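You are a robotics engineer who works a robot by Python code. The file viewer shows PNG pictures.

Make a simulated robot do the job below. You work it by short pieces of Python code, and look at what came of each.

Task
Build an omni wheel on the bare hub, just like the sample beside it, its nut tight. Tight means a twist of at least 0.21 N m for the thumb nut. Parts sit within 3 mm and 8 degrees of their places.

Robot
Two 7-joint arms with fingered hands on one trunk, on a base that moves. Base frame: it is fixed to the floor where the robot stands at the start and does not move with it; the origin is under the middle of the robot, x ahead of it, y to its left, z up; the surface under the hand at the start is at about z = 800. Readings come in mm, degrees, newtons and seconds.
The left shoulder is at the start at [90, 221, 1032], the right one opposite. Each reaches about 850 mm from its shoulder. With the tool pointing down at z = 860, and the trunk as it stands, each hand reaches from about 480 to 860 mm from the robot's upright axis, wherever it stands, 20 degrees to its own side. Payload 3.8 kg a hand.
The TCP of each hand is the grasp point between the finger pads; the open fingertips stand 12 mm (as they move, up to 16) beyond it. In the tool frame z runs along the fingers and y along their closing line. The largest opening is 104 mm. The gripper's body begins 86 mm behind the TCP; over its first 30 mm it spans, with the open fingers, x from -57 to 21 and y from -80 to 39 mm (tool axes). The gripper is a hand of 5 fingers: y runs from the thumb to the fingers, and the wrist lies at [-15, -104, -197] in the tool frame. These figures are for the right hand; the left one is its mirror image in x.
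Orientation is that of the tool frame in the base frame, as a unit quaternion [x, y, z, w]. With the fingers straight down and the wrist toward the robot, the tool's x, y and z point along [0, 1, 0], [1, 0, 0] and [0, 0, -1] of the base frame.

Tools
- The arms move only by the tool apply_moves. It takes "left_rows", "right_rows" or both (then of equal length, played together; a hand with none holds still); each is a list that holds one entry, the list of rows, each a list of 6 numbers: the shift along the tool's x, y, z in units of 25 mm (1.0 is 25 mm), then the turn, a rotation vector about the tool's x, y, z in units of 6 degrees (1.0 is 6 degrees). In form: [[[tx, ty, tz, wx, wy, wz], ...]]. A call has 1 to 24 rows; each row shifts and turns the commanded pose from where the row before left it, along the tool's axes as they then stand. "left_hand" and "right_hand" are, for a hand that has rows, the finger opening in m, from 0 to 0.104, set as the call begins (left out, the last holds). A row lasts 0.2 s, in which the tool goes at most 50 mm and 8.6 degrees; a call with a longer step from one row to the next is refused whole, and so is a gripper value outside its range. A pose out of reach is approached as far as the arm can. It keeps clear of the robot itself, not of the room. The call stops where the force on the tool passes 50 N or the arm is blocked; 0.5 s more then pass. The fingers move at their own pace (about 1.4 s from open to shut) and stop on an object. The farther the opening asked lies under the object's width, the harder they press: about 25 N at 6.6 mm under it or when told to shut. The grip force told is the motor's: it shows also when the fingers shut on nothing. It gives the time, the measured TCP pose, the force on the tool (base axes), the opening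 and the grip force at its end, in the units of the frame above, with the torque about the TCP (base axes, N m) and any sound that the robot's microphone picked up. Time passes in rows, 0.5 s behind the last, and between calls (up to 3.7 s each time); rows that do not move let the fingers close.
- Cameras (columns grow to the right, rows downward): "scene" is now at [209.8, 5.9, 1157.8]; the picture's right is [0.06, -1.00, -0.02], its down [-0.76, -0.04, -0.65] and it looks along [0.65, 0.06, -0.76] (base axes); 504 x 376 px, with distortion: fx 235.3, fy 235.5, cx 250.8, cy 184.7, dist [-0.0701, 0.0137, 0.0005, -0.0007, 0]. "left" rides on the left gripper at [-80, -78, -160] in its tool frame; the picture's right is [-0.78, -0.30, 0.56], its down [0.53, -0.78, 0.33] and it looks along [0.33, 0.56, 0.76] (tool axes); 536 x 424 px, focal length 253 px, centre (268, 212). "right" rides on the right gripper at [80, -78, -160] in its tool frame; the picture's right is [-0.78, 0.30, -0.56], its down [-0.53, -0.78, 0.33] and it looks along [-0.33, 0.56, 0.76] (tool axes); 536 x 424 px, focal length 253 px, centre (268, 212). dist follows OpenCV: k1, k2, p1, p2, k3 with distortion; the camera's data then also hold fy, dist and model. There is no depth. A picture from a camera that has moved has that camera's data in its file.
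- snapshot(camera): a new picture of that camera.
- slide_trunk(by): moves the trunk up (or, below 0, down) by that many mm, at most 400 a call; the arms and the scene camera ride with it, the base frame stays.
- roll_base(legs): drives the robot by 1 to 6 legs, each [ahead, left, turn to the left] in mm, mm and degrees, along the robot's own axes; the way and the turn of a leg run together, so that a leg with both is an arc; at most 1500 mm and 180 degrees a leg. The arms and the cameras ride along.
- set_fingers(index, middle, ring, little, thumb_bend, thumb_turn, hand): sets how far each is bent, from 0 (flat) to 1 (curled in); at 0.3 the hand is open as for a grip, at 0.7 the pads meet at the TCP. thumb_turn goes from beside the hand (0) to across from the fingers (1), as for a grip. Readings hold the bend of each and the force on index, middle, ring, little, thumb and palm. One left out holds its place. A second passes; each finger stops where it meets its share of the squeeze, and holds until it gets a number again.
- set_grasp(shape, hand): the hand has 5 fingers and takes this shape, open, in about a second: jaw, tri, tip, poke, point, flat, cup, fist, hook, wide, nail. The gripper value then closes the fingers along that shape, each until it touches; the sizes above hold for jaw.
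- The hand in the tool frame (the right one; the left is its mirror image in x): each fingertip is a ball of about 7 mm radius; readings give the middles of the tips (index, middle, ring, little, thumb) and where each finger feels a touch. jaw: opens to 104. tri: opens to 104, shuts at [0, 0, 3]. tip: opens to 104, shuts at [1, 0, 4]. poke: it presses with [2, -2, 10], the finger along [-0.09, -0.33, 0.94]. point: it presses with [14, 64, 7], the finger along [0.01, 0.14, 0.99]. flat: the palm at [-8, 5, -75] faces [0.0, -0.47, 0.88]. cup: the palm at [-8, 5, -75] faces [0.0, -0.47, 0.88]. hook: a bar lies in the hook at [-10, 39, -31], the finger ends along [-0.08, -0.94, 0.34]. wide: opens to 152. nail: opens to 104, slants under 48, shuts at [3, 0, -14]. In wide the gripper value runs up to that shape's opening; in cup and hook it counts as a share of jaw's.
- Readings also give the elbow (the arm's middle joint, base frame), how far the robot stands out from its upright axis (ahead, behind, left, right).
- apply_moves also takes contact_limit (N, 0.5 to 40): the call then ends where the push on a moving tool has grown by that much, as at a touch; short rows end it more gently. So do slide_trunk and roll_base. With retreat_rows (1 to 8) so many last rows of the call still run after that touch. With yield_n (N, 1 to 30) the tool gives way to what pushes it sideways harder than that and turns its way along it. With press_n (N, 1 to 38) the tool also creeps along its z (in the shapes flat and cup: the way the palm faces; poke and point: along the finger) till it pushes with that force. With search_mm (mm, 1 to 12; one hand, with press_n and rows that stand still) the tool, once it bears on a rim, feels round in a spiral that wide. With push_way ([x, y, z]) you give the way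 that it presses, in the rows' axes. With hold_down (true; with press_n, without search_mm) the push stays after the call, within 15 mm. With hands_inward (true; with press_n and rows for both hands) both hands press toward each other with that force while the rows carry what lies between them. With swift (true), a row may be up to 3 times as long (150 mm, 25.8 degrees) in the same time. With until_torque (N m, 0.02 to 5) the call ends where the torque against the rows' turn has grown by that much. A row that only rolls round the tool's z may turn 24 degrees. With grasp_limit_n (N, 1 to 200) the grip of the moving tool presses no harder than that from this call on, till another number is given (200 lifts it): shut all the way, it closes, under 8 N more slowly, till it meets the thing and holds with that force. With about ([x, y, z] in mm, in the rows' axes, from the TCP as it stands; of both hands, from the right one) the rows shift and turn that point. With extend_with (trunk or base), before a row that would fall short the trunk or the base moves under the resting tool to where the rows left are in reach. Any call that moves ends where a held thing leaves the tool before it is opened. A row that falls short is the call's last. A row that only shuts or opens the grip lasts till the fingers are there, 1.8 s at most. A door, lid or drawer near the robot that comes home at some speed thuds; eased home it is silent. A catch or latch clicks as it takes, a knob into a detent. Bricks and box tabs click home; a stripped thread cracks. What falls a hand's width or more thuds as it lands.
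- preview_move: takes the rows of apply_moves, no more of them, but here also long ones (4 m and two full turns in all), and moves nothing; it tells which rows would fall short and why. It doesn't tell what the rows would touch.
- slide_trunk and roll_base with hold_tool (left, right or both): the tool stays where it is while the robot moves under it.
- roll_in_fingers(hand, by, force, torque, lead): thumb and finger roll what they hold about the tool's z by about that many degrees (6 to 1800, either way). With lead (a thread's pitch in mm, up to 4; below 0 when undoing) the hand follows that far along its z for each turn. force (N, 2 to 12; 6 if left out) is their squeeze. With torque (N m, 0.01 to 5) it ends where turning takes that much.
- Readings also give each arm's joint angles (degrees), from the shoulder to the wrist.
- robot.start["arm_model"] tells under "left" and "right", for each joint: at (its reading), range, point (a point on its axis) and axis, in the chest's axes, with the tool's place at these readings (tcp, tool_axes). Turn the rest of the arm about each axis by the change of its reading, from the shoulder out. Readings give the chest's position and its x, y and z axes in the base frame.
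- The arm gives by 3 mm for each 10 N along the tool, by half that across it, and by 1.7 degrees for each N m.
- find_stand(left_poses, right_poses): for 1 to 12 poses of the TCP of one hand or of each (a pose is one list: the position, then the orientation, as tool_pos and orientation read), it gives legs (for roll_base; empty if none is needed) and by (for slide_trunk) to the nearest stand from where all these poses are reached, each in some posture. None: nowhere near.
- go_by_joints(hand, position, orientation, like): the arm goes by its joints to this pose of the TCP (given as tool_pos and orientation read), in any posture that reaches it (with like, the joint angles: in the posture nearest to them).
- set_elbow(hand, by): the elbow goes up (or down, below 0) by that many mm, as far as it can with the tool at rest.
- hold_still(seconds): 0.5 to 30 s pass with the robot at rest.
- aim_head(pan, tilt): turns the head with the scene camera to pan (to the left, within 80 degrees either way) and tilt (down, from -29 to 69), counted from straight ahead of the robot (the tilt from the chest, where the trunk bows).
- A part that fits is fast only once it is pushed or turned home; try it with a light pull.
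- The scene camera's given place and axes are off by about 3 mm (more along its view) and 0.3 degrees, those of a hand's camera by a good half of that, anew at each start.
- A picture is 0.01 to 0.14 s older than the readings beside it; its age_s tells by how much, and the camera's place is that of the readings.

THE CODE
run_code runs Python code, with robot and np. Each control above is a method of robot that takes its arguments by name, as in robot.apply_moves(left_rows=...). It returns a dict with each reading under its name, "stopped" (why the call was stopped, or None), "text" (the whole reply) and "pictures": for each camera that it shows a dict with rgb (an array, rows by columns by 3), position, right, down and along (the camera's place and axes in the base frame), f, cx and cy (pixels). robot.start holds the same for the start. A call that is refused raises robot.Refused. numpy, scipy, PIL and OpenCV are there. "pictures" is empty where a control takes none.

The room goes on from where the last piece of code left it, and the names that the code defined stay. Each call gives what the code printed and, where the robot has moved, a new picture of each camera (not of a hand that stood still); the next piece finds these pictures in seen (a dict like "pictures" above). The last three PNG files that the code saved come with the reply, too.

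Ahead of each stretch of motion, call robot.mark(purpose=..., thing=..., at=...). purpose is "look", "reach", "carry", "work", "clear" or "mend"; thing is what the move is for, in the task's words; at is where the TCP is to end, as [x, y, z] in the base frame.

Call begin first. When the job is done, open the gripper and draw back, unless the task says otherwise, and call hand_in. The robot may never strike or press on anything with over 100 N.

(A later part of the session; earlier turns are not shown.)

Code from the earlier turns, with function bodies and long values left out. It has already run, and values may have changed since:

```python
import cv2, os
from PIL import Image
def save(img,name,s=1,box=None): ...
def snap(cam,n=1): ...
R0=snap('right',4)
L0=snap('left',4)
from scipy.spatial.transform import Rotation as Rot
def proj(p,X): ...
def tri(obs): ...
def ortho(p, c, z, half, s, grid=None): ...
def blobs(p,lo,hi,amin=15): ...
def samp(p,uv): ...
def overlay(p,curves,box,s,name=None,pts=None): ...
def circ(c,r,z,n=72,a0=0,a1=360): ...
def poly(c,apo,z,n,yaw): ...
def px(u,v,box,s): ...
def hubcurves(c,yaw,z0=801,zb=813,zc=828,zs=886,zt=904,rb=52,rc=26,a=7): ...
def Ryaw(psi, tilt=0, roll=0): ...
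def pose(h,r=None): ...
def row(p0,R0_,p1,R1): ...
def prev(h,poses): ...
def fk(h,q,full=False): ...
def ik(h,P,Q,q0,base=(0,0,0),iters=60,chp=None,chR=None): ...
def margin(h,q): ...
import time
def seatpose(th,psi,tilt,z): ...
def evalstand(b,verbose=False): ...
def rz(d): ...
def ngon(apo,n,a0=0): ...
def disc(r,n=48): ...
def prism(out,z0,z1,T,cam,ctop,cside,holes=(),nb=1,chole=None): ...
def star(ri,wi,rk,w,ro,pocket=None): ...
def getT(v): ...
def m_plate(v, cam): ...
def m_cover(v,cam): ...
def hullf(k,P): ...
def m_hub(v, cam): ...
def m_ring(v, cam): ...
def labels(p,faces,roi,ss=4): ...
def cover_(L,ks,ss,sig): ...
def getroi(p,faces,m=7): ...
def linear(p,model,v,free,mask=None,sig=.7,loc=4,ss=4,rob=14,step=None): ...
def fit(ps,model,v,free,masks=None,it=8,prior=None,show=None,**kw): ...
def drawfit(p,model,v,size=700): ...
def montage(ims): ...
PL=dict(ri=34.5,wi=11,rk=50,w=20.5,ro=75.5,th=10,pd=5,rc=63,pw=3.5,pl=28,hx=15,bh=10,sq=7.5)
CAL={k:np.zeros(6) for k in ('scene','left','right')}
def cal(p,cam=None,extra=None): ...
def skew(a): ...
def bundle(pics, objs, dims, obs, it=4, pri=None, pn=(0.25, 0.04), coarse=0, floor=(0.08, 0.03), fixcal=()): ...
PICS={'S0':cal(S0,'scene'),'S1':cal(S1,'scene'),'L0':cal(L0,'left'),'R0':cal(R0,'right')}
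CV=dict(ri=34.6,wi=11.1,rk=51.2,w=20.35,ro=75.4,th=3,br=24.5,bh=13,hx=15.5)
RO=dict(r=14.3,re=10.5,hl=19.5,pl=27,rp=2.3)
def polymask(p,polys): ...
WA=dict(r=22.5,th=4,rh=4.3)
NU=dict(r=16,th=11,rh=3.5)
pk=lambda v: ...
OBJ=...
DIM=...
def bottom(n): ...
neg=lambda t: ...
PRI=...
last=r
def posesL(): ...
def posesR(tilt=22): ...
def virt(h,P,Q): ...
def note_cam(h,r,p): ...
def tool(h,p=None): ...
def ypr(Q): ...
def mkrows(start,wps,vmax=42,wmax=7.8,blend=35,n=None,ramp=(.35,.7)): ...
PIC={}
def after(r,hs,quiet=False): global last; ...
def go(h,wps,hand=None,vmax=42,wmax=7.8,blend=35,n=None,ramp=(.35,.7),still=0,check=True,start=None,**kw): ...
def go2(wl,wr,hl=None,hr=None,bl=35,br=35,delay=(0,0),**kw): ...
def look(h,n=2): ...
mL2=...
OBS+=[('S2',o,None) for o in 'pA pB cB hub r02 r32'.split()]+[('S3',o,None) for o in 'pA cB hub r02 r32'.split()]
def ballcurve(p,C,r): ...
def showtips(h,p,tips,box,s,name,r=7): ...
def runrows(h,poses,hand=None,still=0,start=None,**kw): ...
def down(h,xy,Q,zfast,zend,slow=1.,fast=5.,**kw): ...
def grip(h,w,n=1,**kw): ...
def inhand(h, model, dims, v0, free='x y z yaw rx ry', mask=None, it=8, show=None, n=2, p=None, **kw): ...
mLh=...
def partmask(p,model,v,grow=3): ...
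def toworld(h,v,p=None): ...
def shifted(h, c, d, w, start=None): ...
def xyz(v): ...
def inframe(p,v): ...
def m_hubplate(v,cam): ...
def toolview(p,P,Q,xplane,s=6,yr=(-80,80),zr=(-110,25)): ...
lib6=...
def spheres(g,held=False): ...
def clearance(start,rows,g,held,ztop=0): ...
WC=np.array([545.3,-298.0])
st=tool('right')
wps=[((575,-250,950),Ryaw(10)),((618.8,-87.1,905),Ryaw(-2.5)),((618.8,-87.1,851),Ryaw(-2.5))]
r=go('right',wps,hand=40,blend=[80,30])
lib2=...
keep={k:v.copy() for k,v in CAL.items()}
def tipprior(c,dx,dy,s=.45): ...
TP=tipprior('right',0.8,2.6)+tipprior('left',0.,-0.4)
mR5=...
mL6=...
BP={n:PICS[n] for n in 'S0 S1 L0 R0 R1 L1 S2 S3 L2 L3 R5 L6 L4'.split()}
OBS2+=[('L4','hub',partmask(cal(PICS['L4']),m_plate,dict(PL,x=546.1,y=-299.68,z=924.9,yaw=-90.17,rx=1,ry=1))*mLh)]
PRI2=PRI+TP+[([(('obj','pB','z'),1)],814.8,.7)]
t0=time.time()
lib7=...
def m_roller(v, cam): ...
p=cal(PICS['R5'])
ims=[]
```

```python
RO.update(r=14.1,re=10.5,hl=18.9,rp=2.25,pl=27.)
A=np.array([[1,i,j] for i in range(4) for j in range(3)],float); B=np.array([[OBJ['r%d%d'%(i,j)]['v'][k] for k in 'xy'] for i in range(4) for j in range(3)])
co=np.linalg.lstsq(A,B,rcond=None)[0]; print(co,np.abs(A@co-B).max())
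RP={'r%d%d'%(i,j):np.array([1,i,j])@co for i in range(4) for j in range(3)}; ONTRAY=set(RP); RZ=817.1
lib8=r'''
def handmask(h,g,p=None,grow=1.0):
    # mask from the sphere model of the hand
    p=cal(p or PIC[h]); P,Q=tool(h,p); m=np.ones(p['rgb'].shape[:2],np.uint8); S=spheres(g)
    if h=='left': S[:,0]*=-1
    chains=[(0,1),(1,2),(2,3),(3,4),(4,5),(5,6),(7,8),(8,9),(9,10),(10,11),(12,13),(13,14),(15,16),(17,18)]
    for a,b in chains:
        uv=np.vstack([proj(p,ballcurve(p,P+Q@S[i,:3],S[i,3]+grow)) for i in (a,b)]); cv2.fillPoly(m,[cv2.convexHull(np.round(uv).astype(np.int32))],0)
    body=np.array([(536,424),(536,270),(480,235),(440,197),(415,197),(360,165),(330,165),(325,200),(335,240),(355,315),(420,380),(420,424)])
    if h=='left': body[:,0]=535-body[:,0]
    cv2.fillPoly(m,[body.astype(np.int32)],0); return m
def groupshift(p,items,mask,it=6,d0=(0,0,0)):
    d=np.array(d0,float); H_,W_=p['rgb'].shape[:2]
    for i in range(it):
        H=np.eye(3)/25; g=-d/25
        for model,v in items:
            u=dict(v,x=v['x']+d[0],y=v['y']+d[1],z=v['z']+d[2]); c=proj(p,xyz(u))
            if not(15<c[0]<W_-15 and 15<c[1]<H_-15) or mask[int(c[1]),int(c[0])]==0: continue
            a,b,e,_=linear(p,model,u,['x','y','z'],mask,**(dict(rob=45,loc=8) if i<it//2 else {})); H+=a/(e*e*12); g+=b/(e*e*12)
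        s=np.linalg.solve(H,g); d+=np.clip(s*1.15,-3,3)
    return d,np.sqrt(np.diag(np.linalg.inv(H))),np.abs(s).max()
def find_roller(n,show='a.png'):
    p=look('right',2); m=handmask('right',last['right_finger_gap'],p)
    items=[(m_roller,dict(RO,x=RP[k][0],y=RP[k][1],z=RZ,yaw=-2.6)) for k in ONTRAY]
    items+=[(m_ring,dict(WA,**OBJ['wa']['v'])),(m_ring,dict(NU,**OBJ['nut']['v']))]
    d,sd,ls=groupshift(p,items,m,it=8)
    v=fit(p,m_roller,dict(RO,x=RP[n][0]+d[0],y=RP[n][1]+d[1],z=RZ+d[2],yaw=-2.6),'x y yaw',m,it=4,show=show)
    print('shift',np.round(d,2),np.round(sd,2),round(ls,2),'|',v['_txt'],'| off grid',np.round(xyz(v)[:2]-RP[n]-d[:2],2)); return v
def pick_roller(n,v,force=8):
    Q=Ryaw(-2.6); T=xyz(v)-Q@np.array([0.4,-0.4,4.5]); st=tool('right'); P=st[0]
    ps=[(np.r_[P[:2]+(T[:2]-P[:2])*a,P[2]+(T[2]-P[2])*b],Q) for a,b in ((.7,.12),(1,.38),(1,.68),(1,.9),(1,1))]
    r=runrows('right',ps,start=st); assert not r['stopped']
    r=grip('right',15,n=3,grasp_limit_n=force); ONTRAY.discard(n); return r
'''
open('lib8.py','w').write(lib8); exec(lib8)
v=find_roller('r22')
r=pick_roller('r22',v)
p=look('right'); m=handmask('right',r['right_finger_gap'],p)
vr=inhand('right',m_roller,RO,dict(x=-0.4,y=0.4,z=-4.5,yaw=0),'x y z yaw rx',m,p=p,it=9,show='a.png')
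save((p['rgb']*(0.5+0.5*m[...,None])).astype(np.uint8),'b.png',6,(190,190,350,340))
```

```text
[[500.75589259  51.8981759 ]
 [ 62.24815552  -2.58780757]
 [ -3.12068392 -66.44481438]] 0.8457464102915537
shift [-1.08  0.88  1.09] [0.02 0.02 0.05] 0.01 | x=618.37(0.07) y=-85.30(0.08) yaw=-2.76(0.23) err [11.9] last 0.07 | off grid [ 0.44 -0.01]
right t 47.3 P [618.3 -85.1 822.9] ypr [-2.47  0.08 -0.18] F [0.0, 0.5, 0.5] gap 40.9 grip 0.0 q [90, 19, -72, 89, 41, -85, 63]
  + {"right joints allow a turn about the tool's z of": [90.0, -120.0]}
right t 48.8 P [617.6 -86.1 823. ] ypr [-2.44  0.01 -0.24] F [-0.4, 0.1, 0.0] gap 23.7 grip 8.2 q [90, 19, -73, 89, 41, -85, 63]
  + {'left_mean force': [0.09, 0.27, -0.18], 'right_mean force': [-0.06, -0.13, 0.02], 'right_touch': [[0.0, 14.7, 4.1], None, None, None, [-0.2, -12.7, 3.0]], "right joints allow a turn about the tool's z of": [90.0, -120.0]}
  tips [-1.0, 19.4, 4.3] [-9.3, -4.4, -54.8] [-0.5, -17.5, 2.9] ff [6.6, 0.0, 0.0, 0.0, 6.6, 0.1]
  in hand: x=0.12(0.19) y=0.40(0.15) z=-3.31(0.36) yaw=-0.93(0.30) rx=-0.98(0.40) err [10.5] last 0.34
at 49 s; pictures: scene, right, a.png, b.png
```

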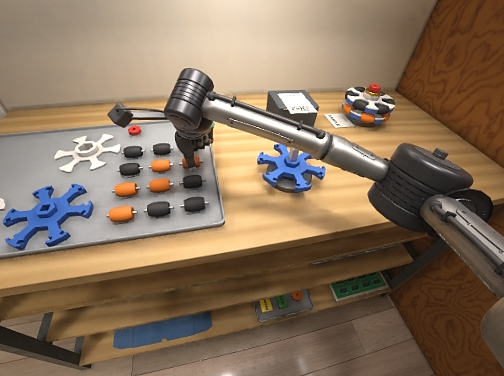

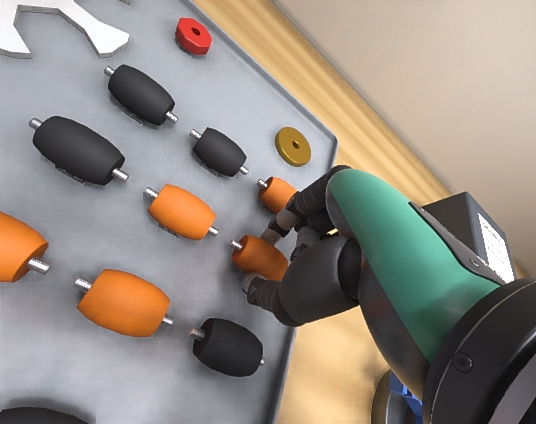

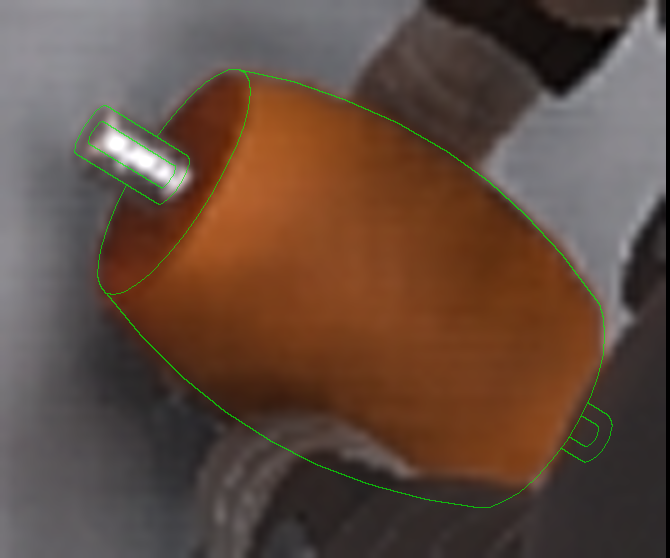

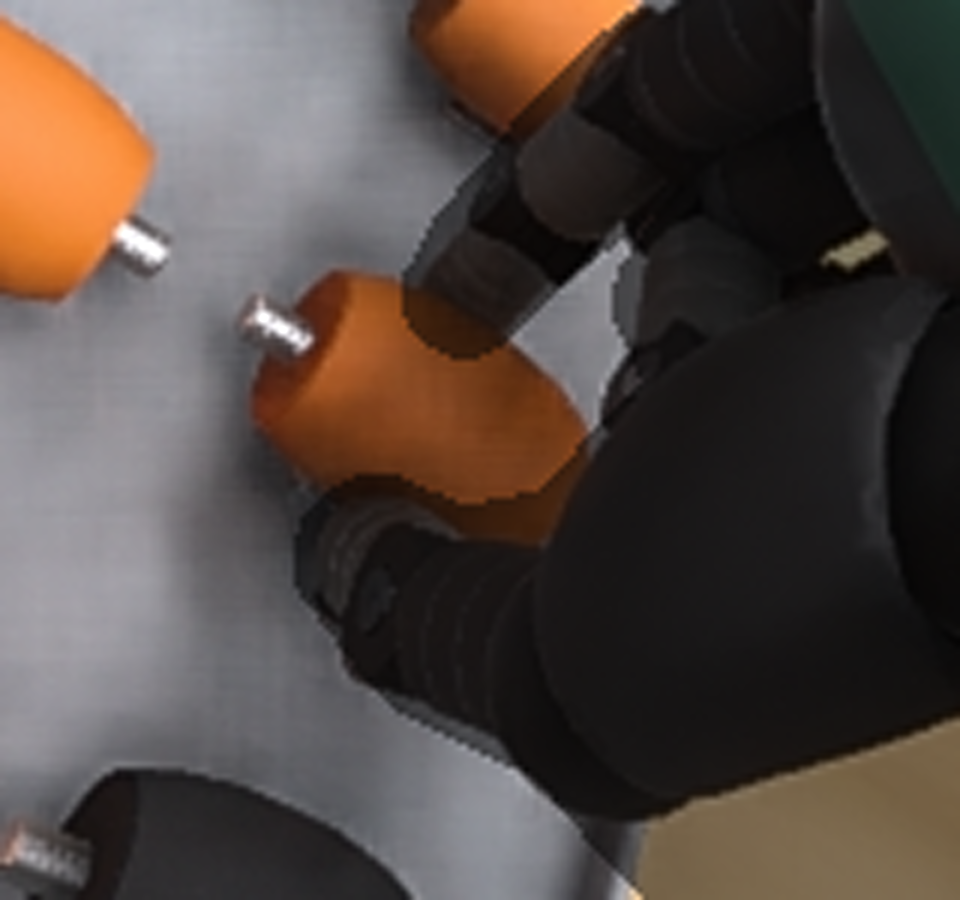

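```python
lib9=r'''
def U(th): return np.array([np.cos(np.radians(th)),np.sin(np.radians(th)),0])
def seat(W,th): return xyz(W)+62.76*U(th)+[0,0,-3.95]
def seatQ(th,psi,tilt): return Ryaw(psi,-tilt if np.cos(np.radians(th-psi))>0 else tilt)
def carry_roller(W,th,psi,tilt,hover=17,over=None,dry=False):
    st=tool('right'); P,Q0=st; Q=seatQ(th,psi,tilt); off=Q@np.array([0.4,0,4.2])
    T=seat(W,th)-off; d=T[:2]-P[:2]; s=np.clip((WC-P[:2])@d/(d@d),0,1); near=np.linalg.norm(P[:2]+s*d-WC)
    for top in ([over] if over else np.arange(T[2]+45,965,6)):
        wps=[((P[0],P[1],max(868,top-25)),Q0),((T[0],T[1],top),Q),(T+[0,0,hover],Q)]
        rows=mkrows(st,wps,blend=[35,22]); c=clearance(st,rows[:-2],24,True,W['z']+12)
        if c[0]>13: break
    print('top',round(top),'rows',len(rows),'clear',c)
    if dry: return robot.preview_move(right_rows=[rows])['text'][:300]
    robot.mark(purpose="carry",thing=THING,at=[round(float(x),1) for x in T])
    return go('right',wps,blend=[35,22],start=st)
def rollerv(W,th): return dict(RO,**dict(zip('xyz',seat(W,th))),yaw=th)
def measure_seat(W,th,placed,vr,show='a.png',zsd=.4):
    p=look('right',2); m=handmask('right',last['right_finger_gap'],p); P,Q=tool('right',p)
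    v=inhand('right',m_roller,RO,{k:vr.get(k,0) for k in ('x','y','z','yaw','rx')},'x y z yaw rx',m,p=p,it=7,prior=dict(z=zsd,x=.8,yaw=3,rx=3))
    Hm=Q@np.array([[0,1,0],[1,0,0],[0,0,-1.]]); R,t=getT(v); c=P+Hm@t; ax=Hm@R[:,1]
    m2=m*partmask(v['_q'],m_roller,v,2)
    for t_ in placed: m2=m2*partmask(p,m_roller,rollerv(W,t_),4)
    w=fit(p,WMODEL,dict(PL,**W),'x y z yaw',m2,it=9); print('  plate',w['_txt'])
    th2=th+w['yaw']-W['yaw']; d=seat(w,th2)-c; tn=U(th2+90); ax=ax*np.sign(ax@tn); rot=np.degrees(np.cross(ax,tn))
    print('  to seat: radial %.2f axial %.2f z %.2f rot'%(d@U(th2),d@tn,d[2]),np.round(rot,2))
    if show: Image.fromarray(montage([drawfit(p,WMODEL,w,640),drawfit(v['_q'],m_roller,v,450)])).save(show)
    return dict(v=v,w=w,c=c,d=d,rot=rot,st=(P,Q),th=th2)
'''
open('lib9.py','w').write(lib9); exec(lib9)
WMODEL=m_hubplate; PL.update(th=11.2,bh=11.1,pd=6.2,w=20.5,ro=75.2,rc=62.76)
W1=dict(x=544.8,y=-298.3,z=840.9,yaw=-92.2); WC=np.array([W1['x'],W1['y']]); THING='orange roller 1'
for th,psi,tilt in [(27.8,27.8,25),(87.8,87.8,25),(147.8,-32.2,22),(207.8,27.8,22),(267.8,-92.2,25),(267.8,87.8,22),(327.8,-32.2,25)]:
    print(th,psi,carry_roller(W1,th,psi,tilt,dry=True).split('\n')[0])
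vr['z']=-4.2
r=carry_roller(W1,27.8,27.8,25)
M=measure_seat(W1,27.8,[],vr)
```

```text
top 886 rows 9 clear (np.float64(42.0), np.float64(12.0))
27.8 27.8 every row is in reach
top 886 rows 16 clear (np.float64(37.0), np.float64(12.6))
87.8 87.8 every row is in reach
top 886 rows 9 clear (np.float64(36.3), np.float64(7.4))
147.8 -32.2 every row is in reach
top 940 rows 13 clear (np.float64(14.0), np.float64(23.1))
207.8 27.8 every row is in reach
top 952 rows 19 clear (np.float64(17.4), np.float64(26.0))
267.8 -92.2 every row is in reach
top 946 rows 19 clear (np.float64(15.4), np.float64(24.4))
267.8 87.8 every row is in reach
top 886 rows 10 clear (np.float64(16.0), np.float64(5.1))
327.8 -32.2 every row is in reach
top 886 rows 9 clear (np.float64(42.0), np.float64(12.0))
right t 51.2 P [ 603.7 -269.   856.7] ypr [ 27.63 -24.92   0.25] F [0.4, 0.3, 0.4] gap 23.8 grip 8.3 q [95, 32, -64, 72, 73, -94, 4]
  + {'right_touch': [[-0.3, 15.3, 4.9], None, None, None, [-0.4, -12.3, 3.6]], "right joints allow a turn about the tool's z of": [120.0, -50.0]}
  in hand: x=0.44(0.19) y=0.11(0.18) z=-4.17(0.31) yaw=-0.69(0.38) rx=-2.01(0.48) err [14.5] last 0.08
  plate x=544.80(0.02) y=-297.79(0.03) z=841.98(0.05) yaw=-92.50(0.02) err [13.4] last 0.01
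  to seat: radial -1.39 axial 1.57 z -14.69 rot [ 1.65  0.86 -0.34]
at 51 s; pictures: scene, right, a.png
```

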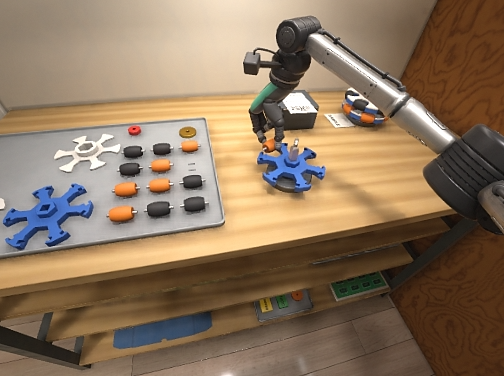

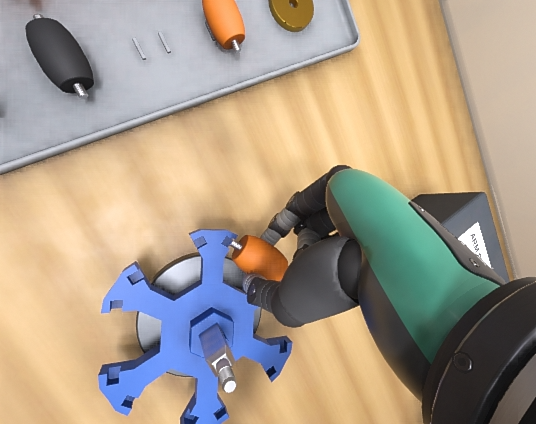

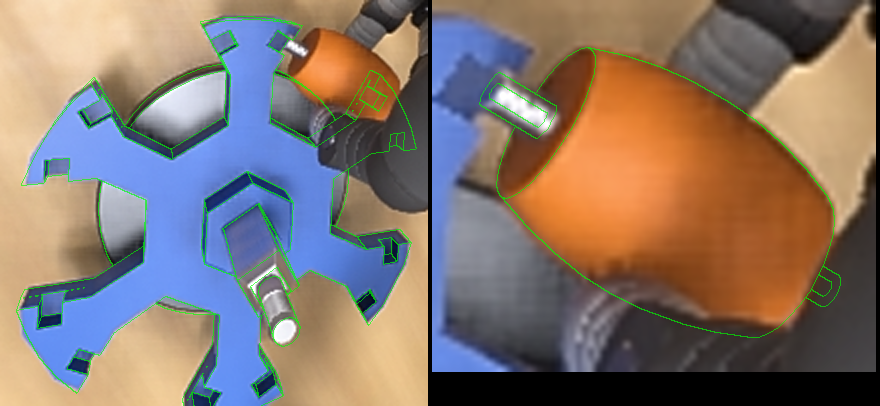

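```python
lib10=r'''
def lower_roller(M,k=.6,extra=1.5,lim=2.5):
    st=M['st']; d=M['d']; P1,Q1=shifted('right',M['c'],(d[0],d[1],0),M['rot']*k,st); D=-d[2]
    zs=[max(0.5,D-13.5),D-11.5,D-9,D-6.5,D-4.5,D-3,D-1.8,D-.8]+list(np.arange(D,D+extra+.01,.75))
    return runrows('right',[(P1-[0,0,z],Q1) for z in zs],start=st,contact_limit=lim)
'''
open('lib10.py','w').write(lib10); exec(lib10)
r=lower_roller(M)
M2=measure_seat(W1,27.8,[],M['v'])
```

```text
right t 53.8 P [ 601.2 -268.3  841.1] ypr [ 27.45 -24.88   1.19] F [1.6, 0.6, 0.9] gap 24.1 grip 8.2 q [93, 33, -63, 74, 74, -93, 5]
  + {'right_touch': [[0.3, 14.9, 4.3], None, None, None, [0.3, -11.8, 3.2]], "right joints allow a turn about the tool's z of": [120.0, -50.0]}
  in hand: x=0.67(0.26) y=-0.93(0.21) z=-3.92(0.31) yaw=-2.06(0.61) rx=-5.82(0.75) err [17.8] last 0.24
  plate x=545.80(0.02) y=-297.72(0.03) z=843.88(0.05) yaw=-91.98(0.03) err [14.2] last 0.11
  to seat: radial 1.06 axial 0.85 z 2.71 rot [4.35 2.32 0.  ]
at 54 s; pictures: scene, right, a.png
```

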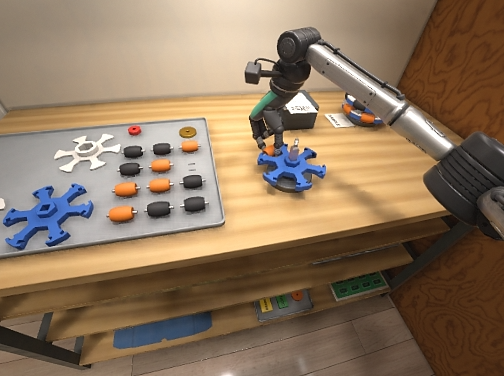

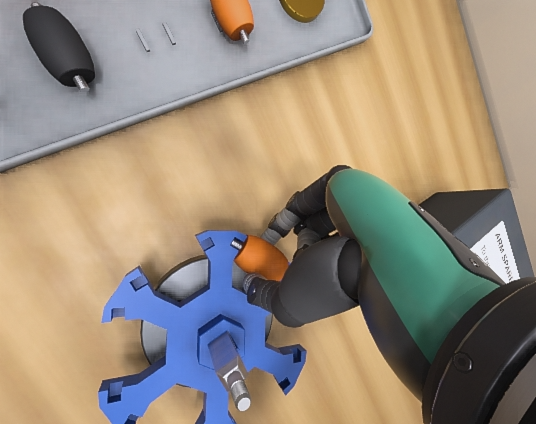

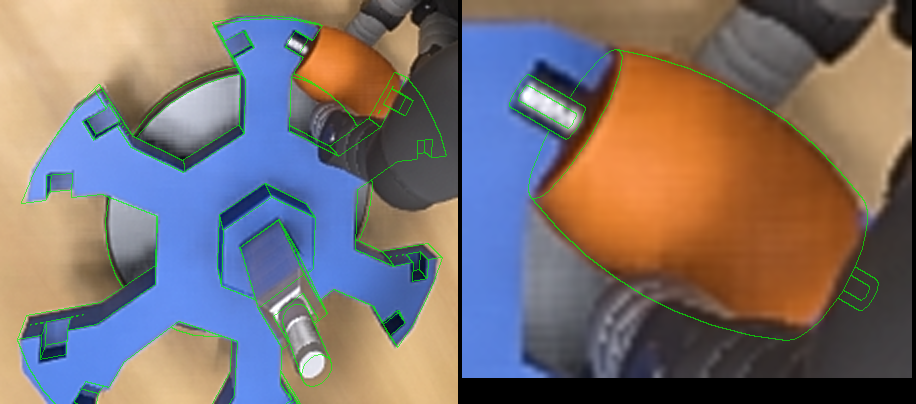

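```python
lib11=r'''
def release_to(target,Qt,hand=40,ztop=None,dry=False,thing=None,at=None):
    st=tool('right'); P,Q=st; B=P-Q[:,2]*30; target=np.array(target,float)
    for top in np.arange(max(B[2]+12,target[2]+25),975,6):
        wps=[(B,Q),((B[0],B[1],top),Q),((target[0],target[1],max(target[2]+25,top-30)),Qt),(target,Qt)]
        rows=[[0.]*6]+mkrows(st,wps,blend=[14,25,30],ramp=(.25,.6)); c=clearance((P,Q),rows,hand,False,0)
        if c[0]>11: break
    print('top',round(top),'rows',len(rows),'clear',c[0]); assert c[0]>8 and len(rows)<=24
    pv=robot.preview_move(right_rows=[rows])['text']; assert 'every row is in reach' in pv,pv
    if dry: return
    robot.mark(purpose="reach",thing=thing or THING,at=at or [round(float(x),1) for x in target-[0,0,28]])
    return after(robot.apply_moves(right_rows=[rows],right_hand=hand/1000),['right'])
def wheelshot(W,name='c.png',s=9,half=45):
    p=cal(snap('scene',3),'scene'); c=proj(p,xyz(W)+[0,0,12]).astype(int); save(p['rgb'],name,s,(c[0]-half,c[1]-half+5,c[0]+half,c[1]+half-8)); return p
'''
open('lib11.py','w').write(lib11); exec(lib11)
THING='orange roller 2'
r=release_to(np.r_[RP['r21'],851],Ryaw(-2.6))
_=wheelshot(W1)
v=find_roller('r21',None)
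```

```text
top 880 rows 11 clear 19.4
right t 57.5 P [622.  -20.2 852. ] ypr [-2.85  0.13  0.18] F [0.1, 0.4, 0.2] gap 40.1 grip 0.2 q [95, 7, -74, 79, 42, -87, 65]
  + {"right joints allow a turn about the tool's z of": [60.0, -100.0]}
shift [-0.63  0.37  2.19] [0.02 0.03 0.06] 0.0 | x=621.60(0.06) y=-19.47(0.07) yaw=-3.05(0.22) err [10.7] last 0.01 | off grid [ 0.1  -0.11]
at 58 s; pictures: scene, right, c.png
```

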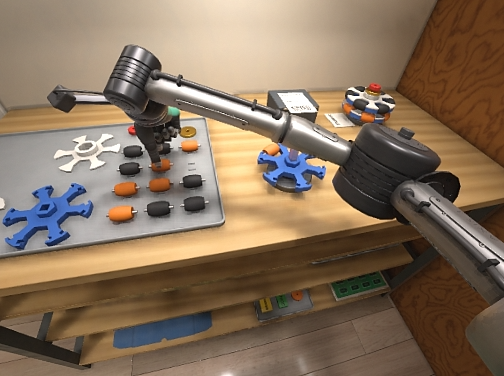

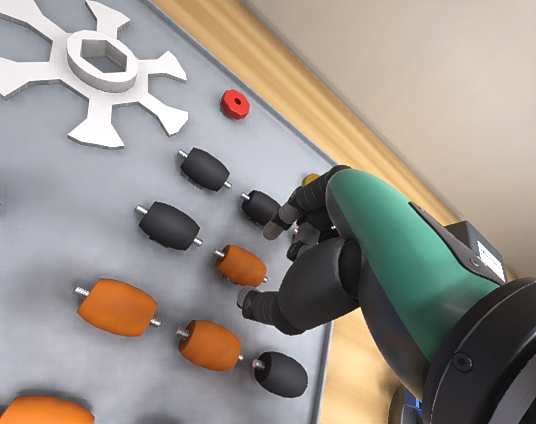

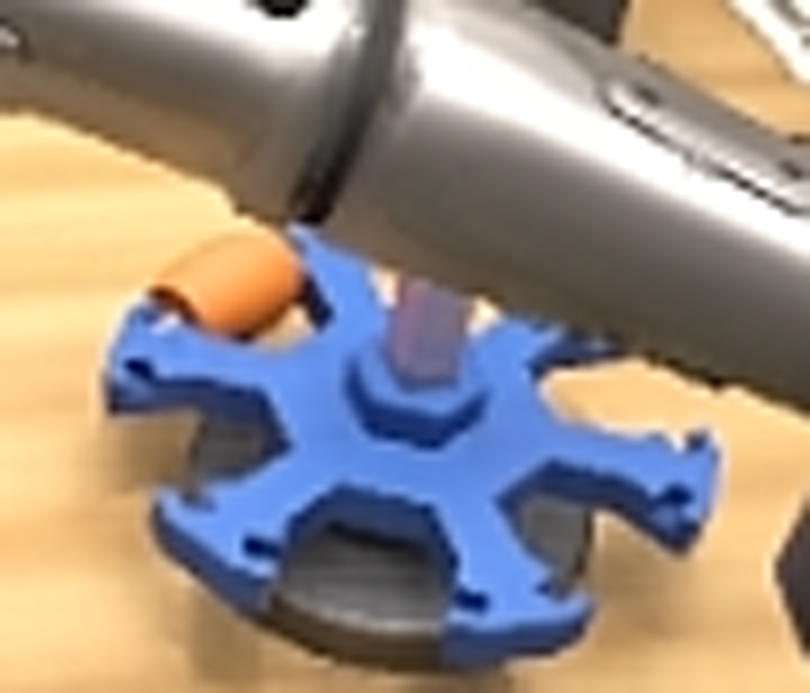

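```python
lib9=lib9.replace("np.arange(T[2]+45,965,6)","np.arange(T[2]+56,975,6)"); exec(lib9); open('lib9.py','w').write(lib9)
def grabbed(v):
    # in-hand pose while the roller still rests on the tray: height from the tray's other parts
    p=look('right',2); m=handmask('right',last['right_finger_gap'],p); P,Q=tool('right',p)
    items=[(m_roller,dict(RO,x=RP[k][0],y=RP[k][1],z=RZ,yaw=-2.6)) for k in ONTRAY]+[(m_ring,dict(WA,**OBJ['wa']['v'])),(m_ring,dict(NU,**OBJ['nut']['v']))]
    if 'cB' in TRAY: items+=[(m_cover,dict(CV,**OBJ['cB']['v']))]
    d,sd,ls=groupshift(p,items,m,it=8); z=RZ+d[2]-P[2]; print('  axis under TCP by %.2f (%.2f)'%(-z,sd[2]))
    return inhand('right',m_roller,RO,dict(x=0,y=0.4,z=z,yaw=0),'x y z yaw rx',m,p=p,it=7,prior=dict(z=.25,yaw=2,rx=1))
TRAY={'cA','cB','pA'}
placed=[27.8]
r=pick_roller('r21',v); vr=grabbed(v)
r=carry_roller(W1,327.8,-32.2,25)
M=measure_seat(W1,327.8,placed,vr,zsd=.3)
```

```text
right t 59.4 P [621.5 -19.7 823.7] ypr [-2.66  0.07  0.13] F [-0.2, 0.1, 0.5] gap 40.1 grip 0.0 q [93, 8, -77, 80, 41, -84, 67]
  + {"right joints allow a turn about the tool's z of": [60.0, -100.0]}
right t 60.9 P [621.7 -19.9 823.7] ypr [-2.67  0.05  0.13] F [-0.3, -0.1, -0.3] gap 24.7 grip 8.1 q [93, 8, -77, 80, 41, -84, 67]
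  + {'left_mean force': [0.13, 0.06, 0.06], 'right_mean force': [0.47, -0.27, 0.18], 'right_touch': [[0.6, 13.9, 4.3], None, None, None, [-0.6, -12.4, 1.7]], "right joints allow a turn about the tool's z of": [60.0, -100.0]}
  tips [1.5, 18.7, 3.6] [-8.8, -3.8, -55.4] [0.0, -19.4, 2.9] ff [6.9, 0.1, 0.1, 0.0, 6.4, 0.0]
  axis under TCP by 5.13 (0.03)
  in hand: x=0.56(0.14) y=-0.12(0.11) z=-5.24(0.20) yaw=-0.04(0.25) rx=-0.20(0.34) err [8.7] last 0.20
top 897 rows 12 clear (np.float64(18.3), np.float64(15.0))
right t 63.8 P [ 602.3 -333.2  858.3] ypr [-32.02 -24.92  -0.28] F [0.0, 0.3, -1.6] gap 24.7 grip 8.0 q [92, 39, -60, 78, 63, -102, 58]
  + {'right_touch': [[1.1, 13.6, 4.4], None, None, None, [0.1, -12.9, 2.3]], "right joints allow a turn about the tool's z of": [70.0, -100.0]}
  in hand: x=-0.06(0.21) y=0.19(0.15) z=-5.27(0.25) yaw=0.58(0.41) rx=-0.53(0.47) err [13.4] last 0.07
  plate x=544.85(0.04) y=-296.85(0.02) z=841.93(0.06) yaw=-92.41(0.03) err [14.0] last 0.01
  to seat: radial -2.99 axial -0.23 z -15.59 rot [ 0.44 -0.28 -1.14]
at 64 s; pictures: scene, right, a.png
```

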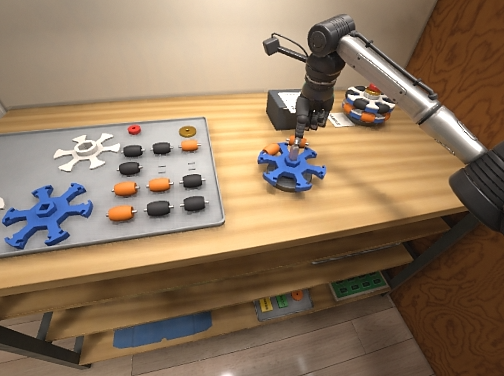

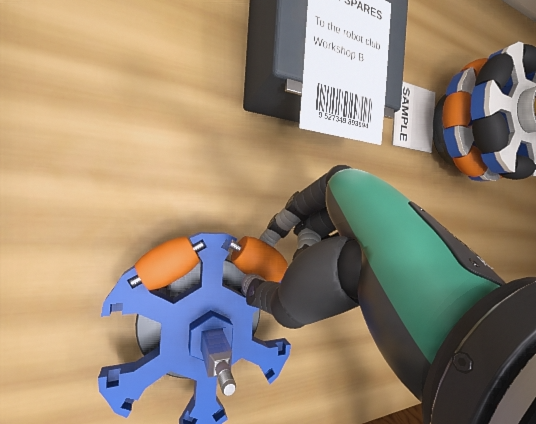

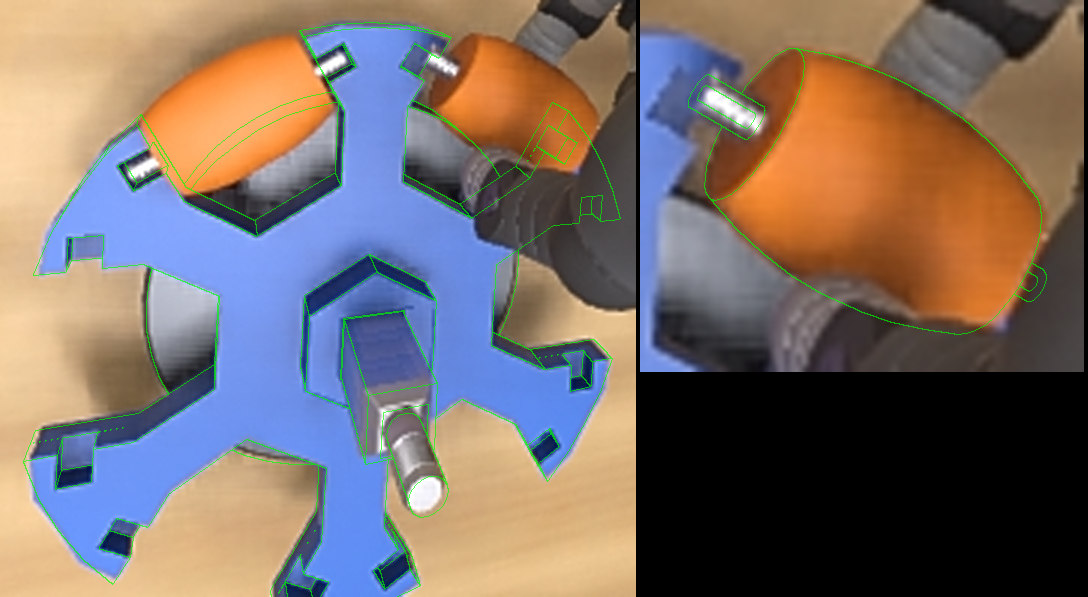

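```python
lib12=r'''
def lower_roller(M,k=.6,extra=.2,lim=2.5):
    st=M['st']; d=M['d']; P1,Q1=shifted('right',M['c'],(d[0],d[1],0),M['rot']*k,st); D=-d[2]
    zs=[max(0.5,D-14),D-12,D-9,D-6,D-3.5,D-1.5,D+extra]
    return runrows('right',[(P1-[0,0,z],Q1) for z in zs],start=st,contact_limit=lim)
def check_seat(M,W,placed,name='b.png'):
    p=look('right',2); m=handmask('right',last['right_finger_gap'],p); P,Q=tool('right',p); v=M['v']
    Hm=Q@np.array([[0,1,0],[1,0,0],[0,0,-1.]]); c=P+Hm@xyz(v); m2=m*partmask(v['_q'],m_roller,v,3)
    for t_ in placed: m2=m2*partmask(p,m_roller,rollerv(W,t_),4)
    w=fit(p,WMODEL,dict(PL,**W),'x y z yaw',m2,it=9); th=M['th']+w['yaw']-M['w']['yaw']; d=seat(w,th)-c
    print('  seated? radial %.2f axial %.2f z %.2f yaw %.2f'%(d@U(th),d@U(th+90),d[2],w['yaw']))
    if name: save(p['rgb'],name,5,(195,205,315,305))
    return np.array([d@U(th),d@U(th+90),d[2]])
'''
open('lib12.py','w').write(lib12); exec(lib12)
r=lower_roller(M); e=check_seat(M,W1,placed)
if not r['stopped'] and np.abs(e).max()<1.5:
    placed.append(327.8); THING='orange roller 3'
    r=release_to(np.r_[RP['r32'],851],Ryaw(-2.6)); v=find_roller('r32',None)
```

```text
right t 65.5 P [ 597.6 -331.2  842.8] ypr [-32.57 -25.13   0.25] F [0.0, 0.7, -0.3] gap 24.6 grip 7.9 q [91, 41, -61, 79, 64, -100, 59]
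  + {'right_touch': [[1.0, 14.0, 3.9], None, None, None, [0.1, -13.1, 1.5]], "right joints allow a turn about the tool's z of": [70.0, -110.0]}
  seated? radial 0.59 axial -0.03 z 0.31 yaw -92.58
top 882 rows 12 clear 17.8
right t 69.1 P [682.1 -89.3 850.6] ypr [-2.83 -0.33 -0.23] F [-0.4, 0.2, 0.6] gap 39.9 grip 0.2 q [96, 11, -72, 70, 45, -79, 54]
  + {"right joints allow a turn about the tool's z of": [60.0, -80.0]}
shift [-0.56  0.96  0.34] [0.04 0.03 0.08] 0.03 | x=681.27(0.07) y=-87.91(0.07) yaw=-2.75(0.18) err [11.8] last 0.04 | off grid [ 0.57 -0.12]
at 69 s; pictures: scene, right, b.png
```

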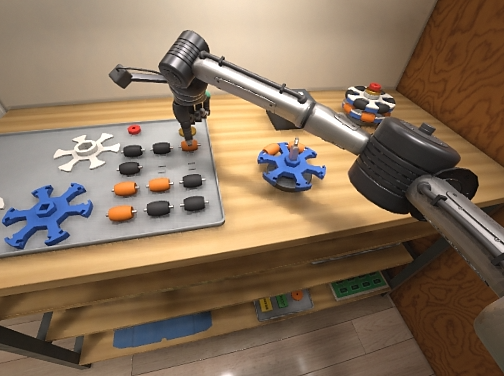

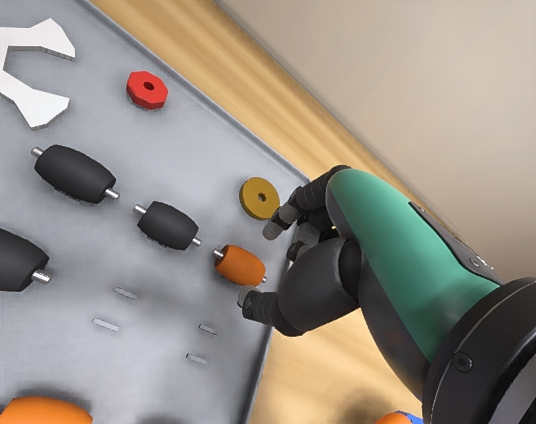

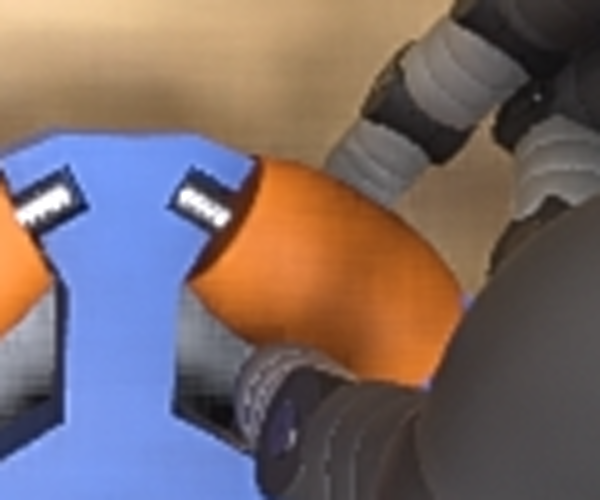

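```python
r=pick_roller('r32',v); vr=grabbed(v)
r=carry_roller(W1,267.8,-92.2,25)
M=measure_seat(W1,267.8,placed,vr,zsd=.3)
```

```text
right t 70.5 P [681.6 -88.5 820.8] ypr [-2.48  0.23  0.08] F [-0.4, -0.3, 0.1] gap 39.9 grip 0.0 q [93, 12, -73, 71, 43, -76, 55]
  + {"right joints allow a turn about the tool's z of": [60.0, -80.0]}
right t 72.0 P [681.6 -88.3 821. ] ypr [-2.49  0.23  0.09] F [0.1, 1.1, -0.5] gap 26.7 grip 7.7 q [93, 12, -73, 71, 43, -77, 55]
  + {'left_mean force': [0.15, -0.02, 0.12], 'right_mean force': [0.09, 0.17, 0.16], 'right_touch': [[1.2, 12.2, 3.8], None, None, None, [0.2, -13.3, 2.3]], "right joints allow a turn about the tool's z of": [60.0, -80.0]}
  tips [0.4, 17.0, 3.2] [-7.7, -3.3, -55.0] [0.0, -19.5, 2.6] ff [6.7, 0.0, 0.0, 0.0, 6.5, 0.0]
  axis under TCP by 4.02 (0.08)
  in hand: x=-0.66(0.13) y=0.45(0.11) z=-3.88(0.21) yaw=0.29(0.27) rx=0.02(0.33) err [10.6] last 0.04
top 951 rows 19 clear (np.float64(18.4), np.float64(26.7))
right t 76.3 P [ 543.3 -363.4  857.2] ypr [-92.26 -25.16   0.2 ] F [-0.1, -0.1, -0.8] gap 24.4 grip 8.1 q [116, 54, -96, 94, 86, -99, 126]
  + {'right_touch': [[0.9, 13.9, 4.2], None, None, None, [0.7, -13.3, 3.6]], "right joints allow a turn about the tool's z of": [80.0, -230.0]}
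  in hand: x=-0.46(0.17) y=1.17(0.14) z=-3.78(0.24) yaw=-1.72(0.33) rx=-0.76(0.43) err [13.9] last 0.07
  plate x=545.27(0.03) y=-295.41(0.03) z=841.07(0.07) yaw=-92.73(0.03) err [13.8] last 0.01
  to seat: radial -3.25 axial -2.42 z -16.90 rot [-0.06 -1.22  0.77]
at 76 s; pictures: scene, right, a.png
```

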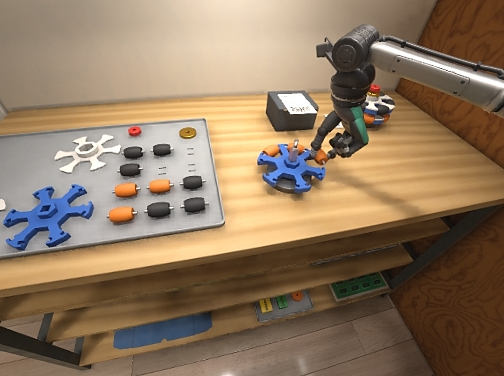

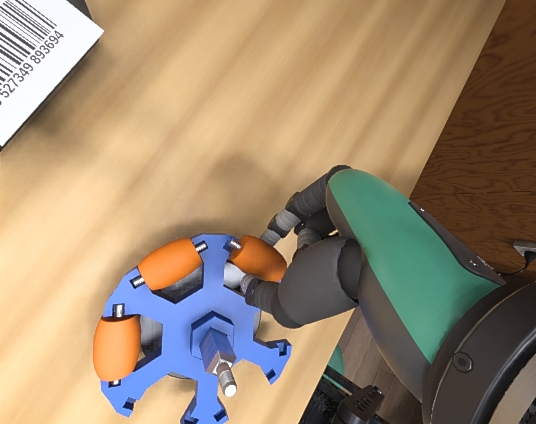

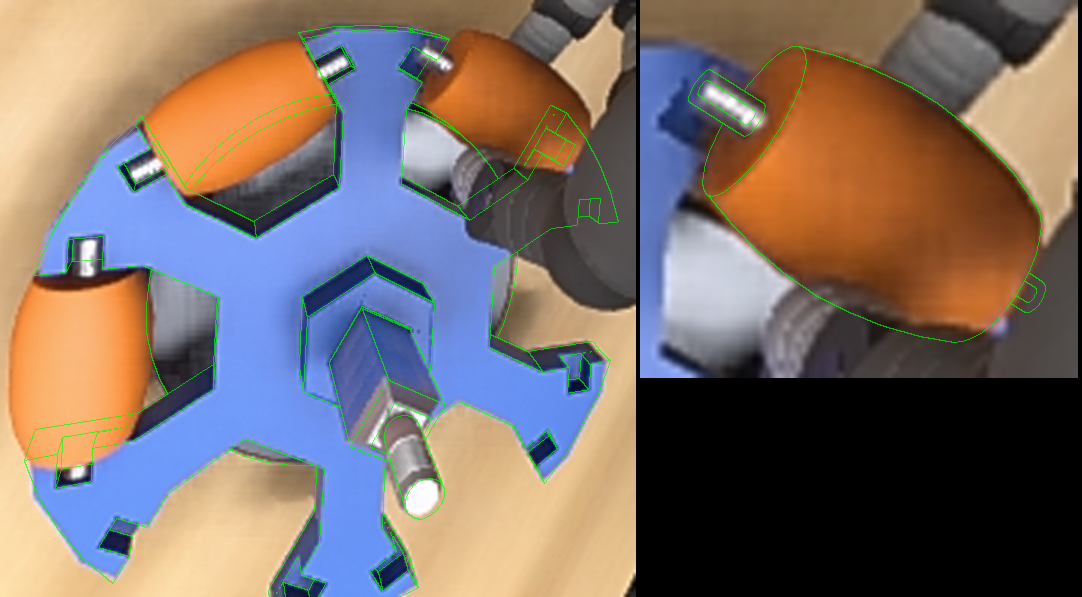

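```python
lib12=lib12.replace("zs=[max(0.5,D-14),D-12,D-9,","zs=[max(0.2,D-16),D-14,D-11.5,D-9,"); exec(lib12); open('lib12.py','w').write(lib12)
r=lower_roller(M); e=check_seat(M,W1,placed)
if not r['stopped'] and np.abs(e).max()<1.5:
    placed.append(267.8); THING='orange roller 4'
    r=release_to(np.r_[RP['r11'],851],Ryaw(-2.6)); v=find_roller('r11',None)
```

```text
right t 78.1 P [ 541.  -359.6  840.6] ypr [-91.74 -24.95   0.64] F [-0.9, 0.8, 0.6] gap 26.5 grip 7.7 q [114, 55, -96, 95, 85, -97, 127]
  + {'right_touch': [[0.0, 14.3, 3.8], None, None, None, [0.5, -14.2, 2.4]], "right joints allow a turn about the tool's z of": [70.0, -260.0]}
  seated? radial -0.33 axial 0.12 z 0.33 yaw -92.66
top 946 rows 20 clear 11.4
right t 83.4 P [557.5 -16.3 851.2] ypr [-2.6   0.04  0.01] F [0.3, 0.5, -0.9] gap 39.7 grip 0.1 q [116, 13, -99, 95, 62, -78, 86]
  + {"right joints allow a turn about the tool's z of": [90.0, -140.0]}
shift [-0.62  0.12  0.74] [0.02 0.03 0.06] 0.0 | x=559.43(0.06) y=-17.04(0.07) yaw=-3.06(0.19) err [10.5] last 0.03 | off grid [ 0.17 -0.03]
at 83 s; pictures: scene, right, b.png
```

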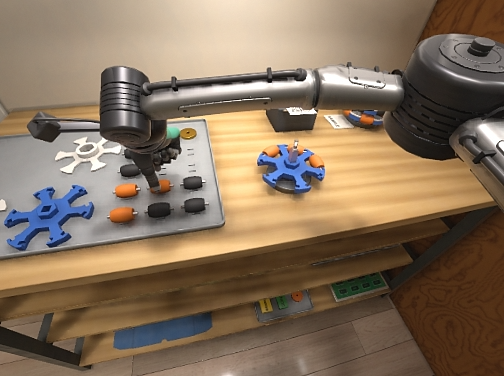

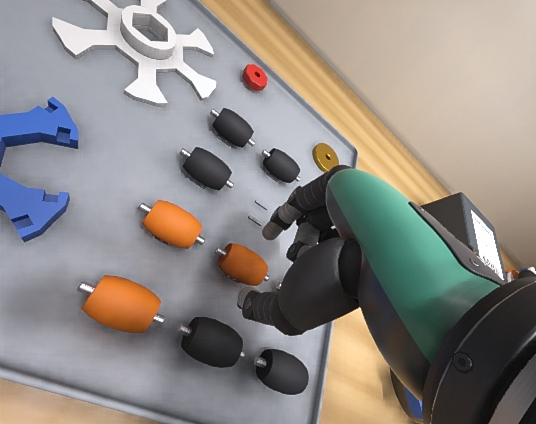

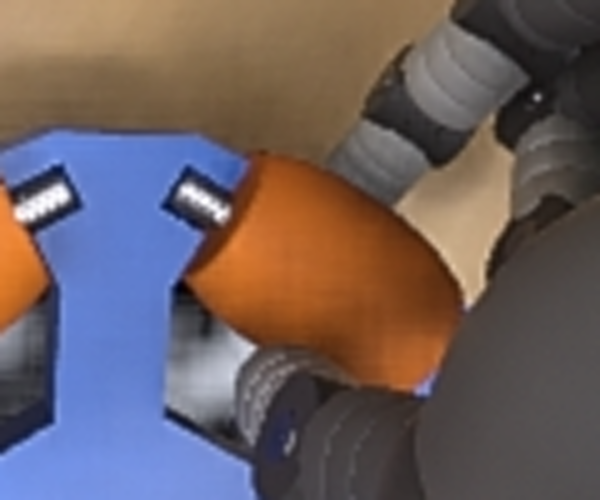

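```python
r=pick_roller('r11',v); vr=grabbed(v)
r=carry_roller(W1,207.8,27.8,22)
M=measure_seat(W1,207.8,placed,vr,zsd=.3)
```

```text
right t 84.6 P [559.8 -18.3 822.5] ypr [-2.69  0.16  0.03] F [0.1, 0.0, 0.1] gap 39.7 grip 0.0 q [114, 12, -101, 95, 59, -76, 88]
  + {"right joints allow a turn about the tool's z of": [90.0, -140.0]}
right t 86.1 P [559.8 -18.3 822.4] ypr [-2.69  0.15  0.04] F [0.6, 0.6, -0.3] gap 23.8 grip 7.9 q [114, 12, -101, 95, 59, -76, 88]
  + {'left_mean force': [0.05, -0.11, -0.2], 'right_mean force': [0.23, -0.22, -0.01], 'right_touch': [[0.3, 14.1, 4.9], None, None, None, [-0.6, -12.9, 2.8]], "right joints allow a turn about the tool's z of": [90.0, -140.0]}
  tips [0.1, 18.6, 4.3] [-9.2, -4.1, -56.4] [-0.3, -19.2, 2.9] ff [6.5, 0.0, 0.0, 0.0, 6.5, 0.0]
  axis under TCP by 3.95 (0.05)
  in hand: x=-0.08(0.14) y=0.68(0.11) z=-4.13(0.19) yaw=-1.19(0.30) rx=-0.61(0.38) err [9.4] last 0.20
top 909 rows 12 clear (np.float64(14.2), np.float64(25.2))
right t 89.2 P [ 489.  -328.4  858.3] ypr [ 2.797e+01  2.215e+01 -2.000e-02] F [-0.1, 0.0, -1.3] gap 23.7 grip 8.2 q [115, 94, -105, 131, 76, -27, 11]
  + {'right_touch': [[0.1, 14.1, 4.0], None, None, None, [0.9, -12.8, 3.7]], "right joints allow a turn about the tool's z of": [0.0, 0.0]}
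  in hand: x=-0.21(0.21) y=1.03(0.16) z=-4.05(0.26) yaw=-2.39(0.46) rx=-0.61(0.56) err [14.2] last 0.25
  plate x=545.57(0.13) y=-297.48(0.06) z=842.25(0.11) yaw=-92.90(0.07) err [12.5] last 0.09
  to seat: radial -0.35 axial -0.74 z -16.12 rot [-0.28 -0.14  1.57]
at 89 s; pictures: scene, right, a.png
```

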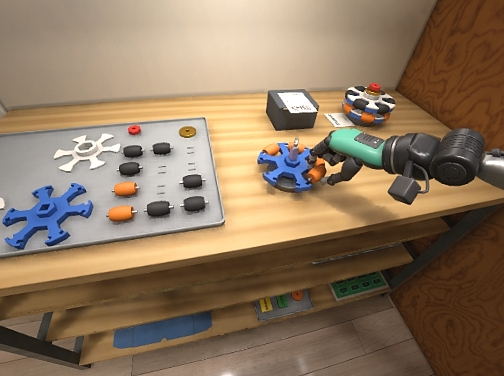

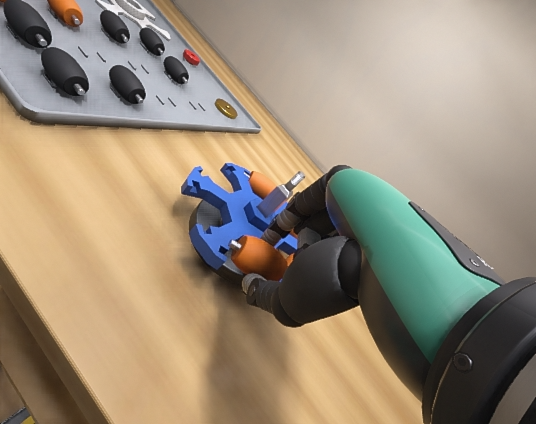

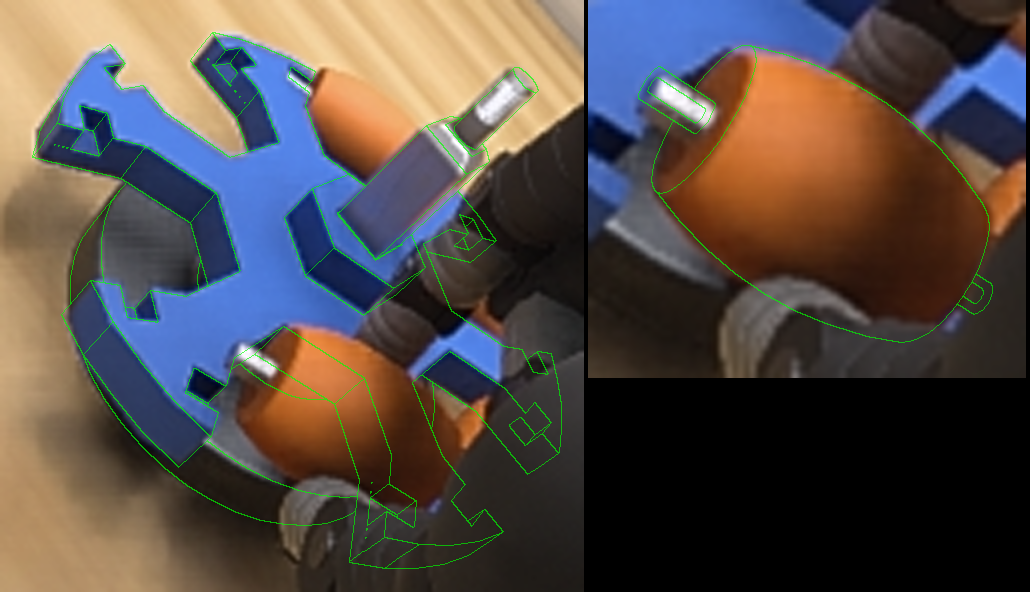

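```python
r=lower_roller(M); e=check_seat(M,W1,placed)
if not r['stopped'] and np.abs(e).max()<1.5:
    placed.append(207.8); THING='orange roller 5'
    r=release_to(np.r_[RP['r00'],851],Ryaw(-2.6)); v=find_roller('r00',None)
```

```text
right t 91.2 P [ 489.9 -328.6  842.1] ypr [28.78 21.75 -0.41] F [-0.7, -0.7, 1.8] gap 23.7 grip 8.2 q [113, 93, -106, 130, 74, -25, 11]
  + {'right_touch': [[-0.6, 14.6, 4.7], None, None, None, [0.0, -13.1, 2.9]], "right joints allow a turn about the tool's z of": [0.0, 0.0]}
  seated? radial 0.28 axial 0.14 z -0.10 yaw -92.18
top 882 rows 14 clear 17.3
right t 95.9 P [500.4  52.5 850.3] ypr [-2.35 -0.03  0.35] F [-0.3, 0.0, 0.4] gap 41.3 grip 0.2 q [116, 2, -97, 96, 62, -84, 95]
  + {"right joints allow a turn about the tool's z of": [70.0, -160.0]}
shift [ 0.24 -0.4   0.57] [0.09 0.08 0.12] 0.05 | x=500.94(0.07) y=51.72(0.07) yaw=-3.05(0.21) err [9.4] last 0.09 | off grid [-0.06  0.22]
at 96 s; pictures: scene, right, b.png
```

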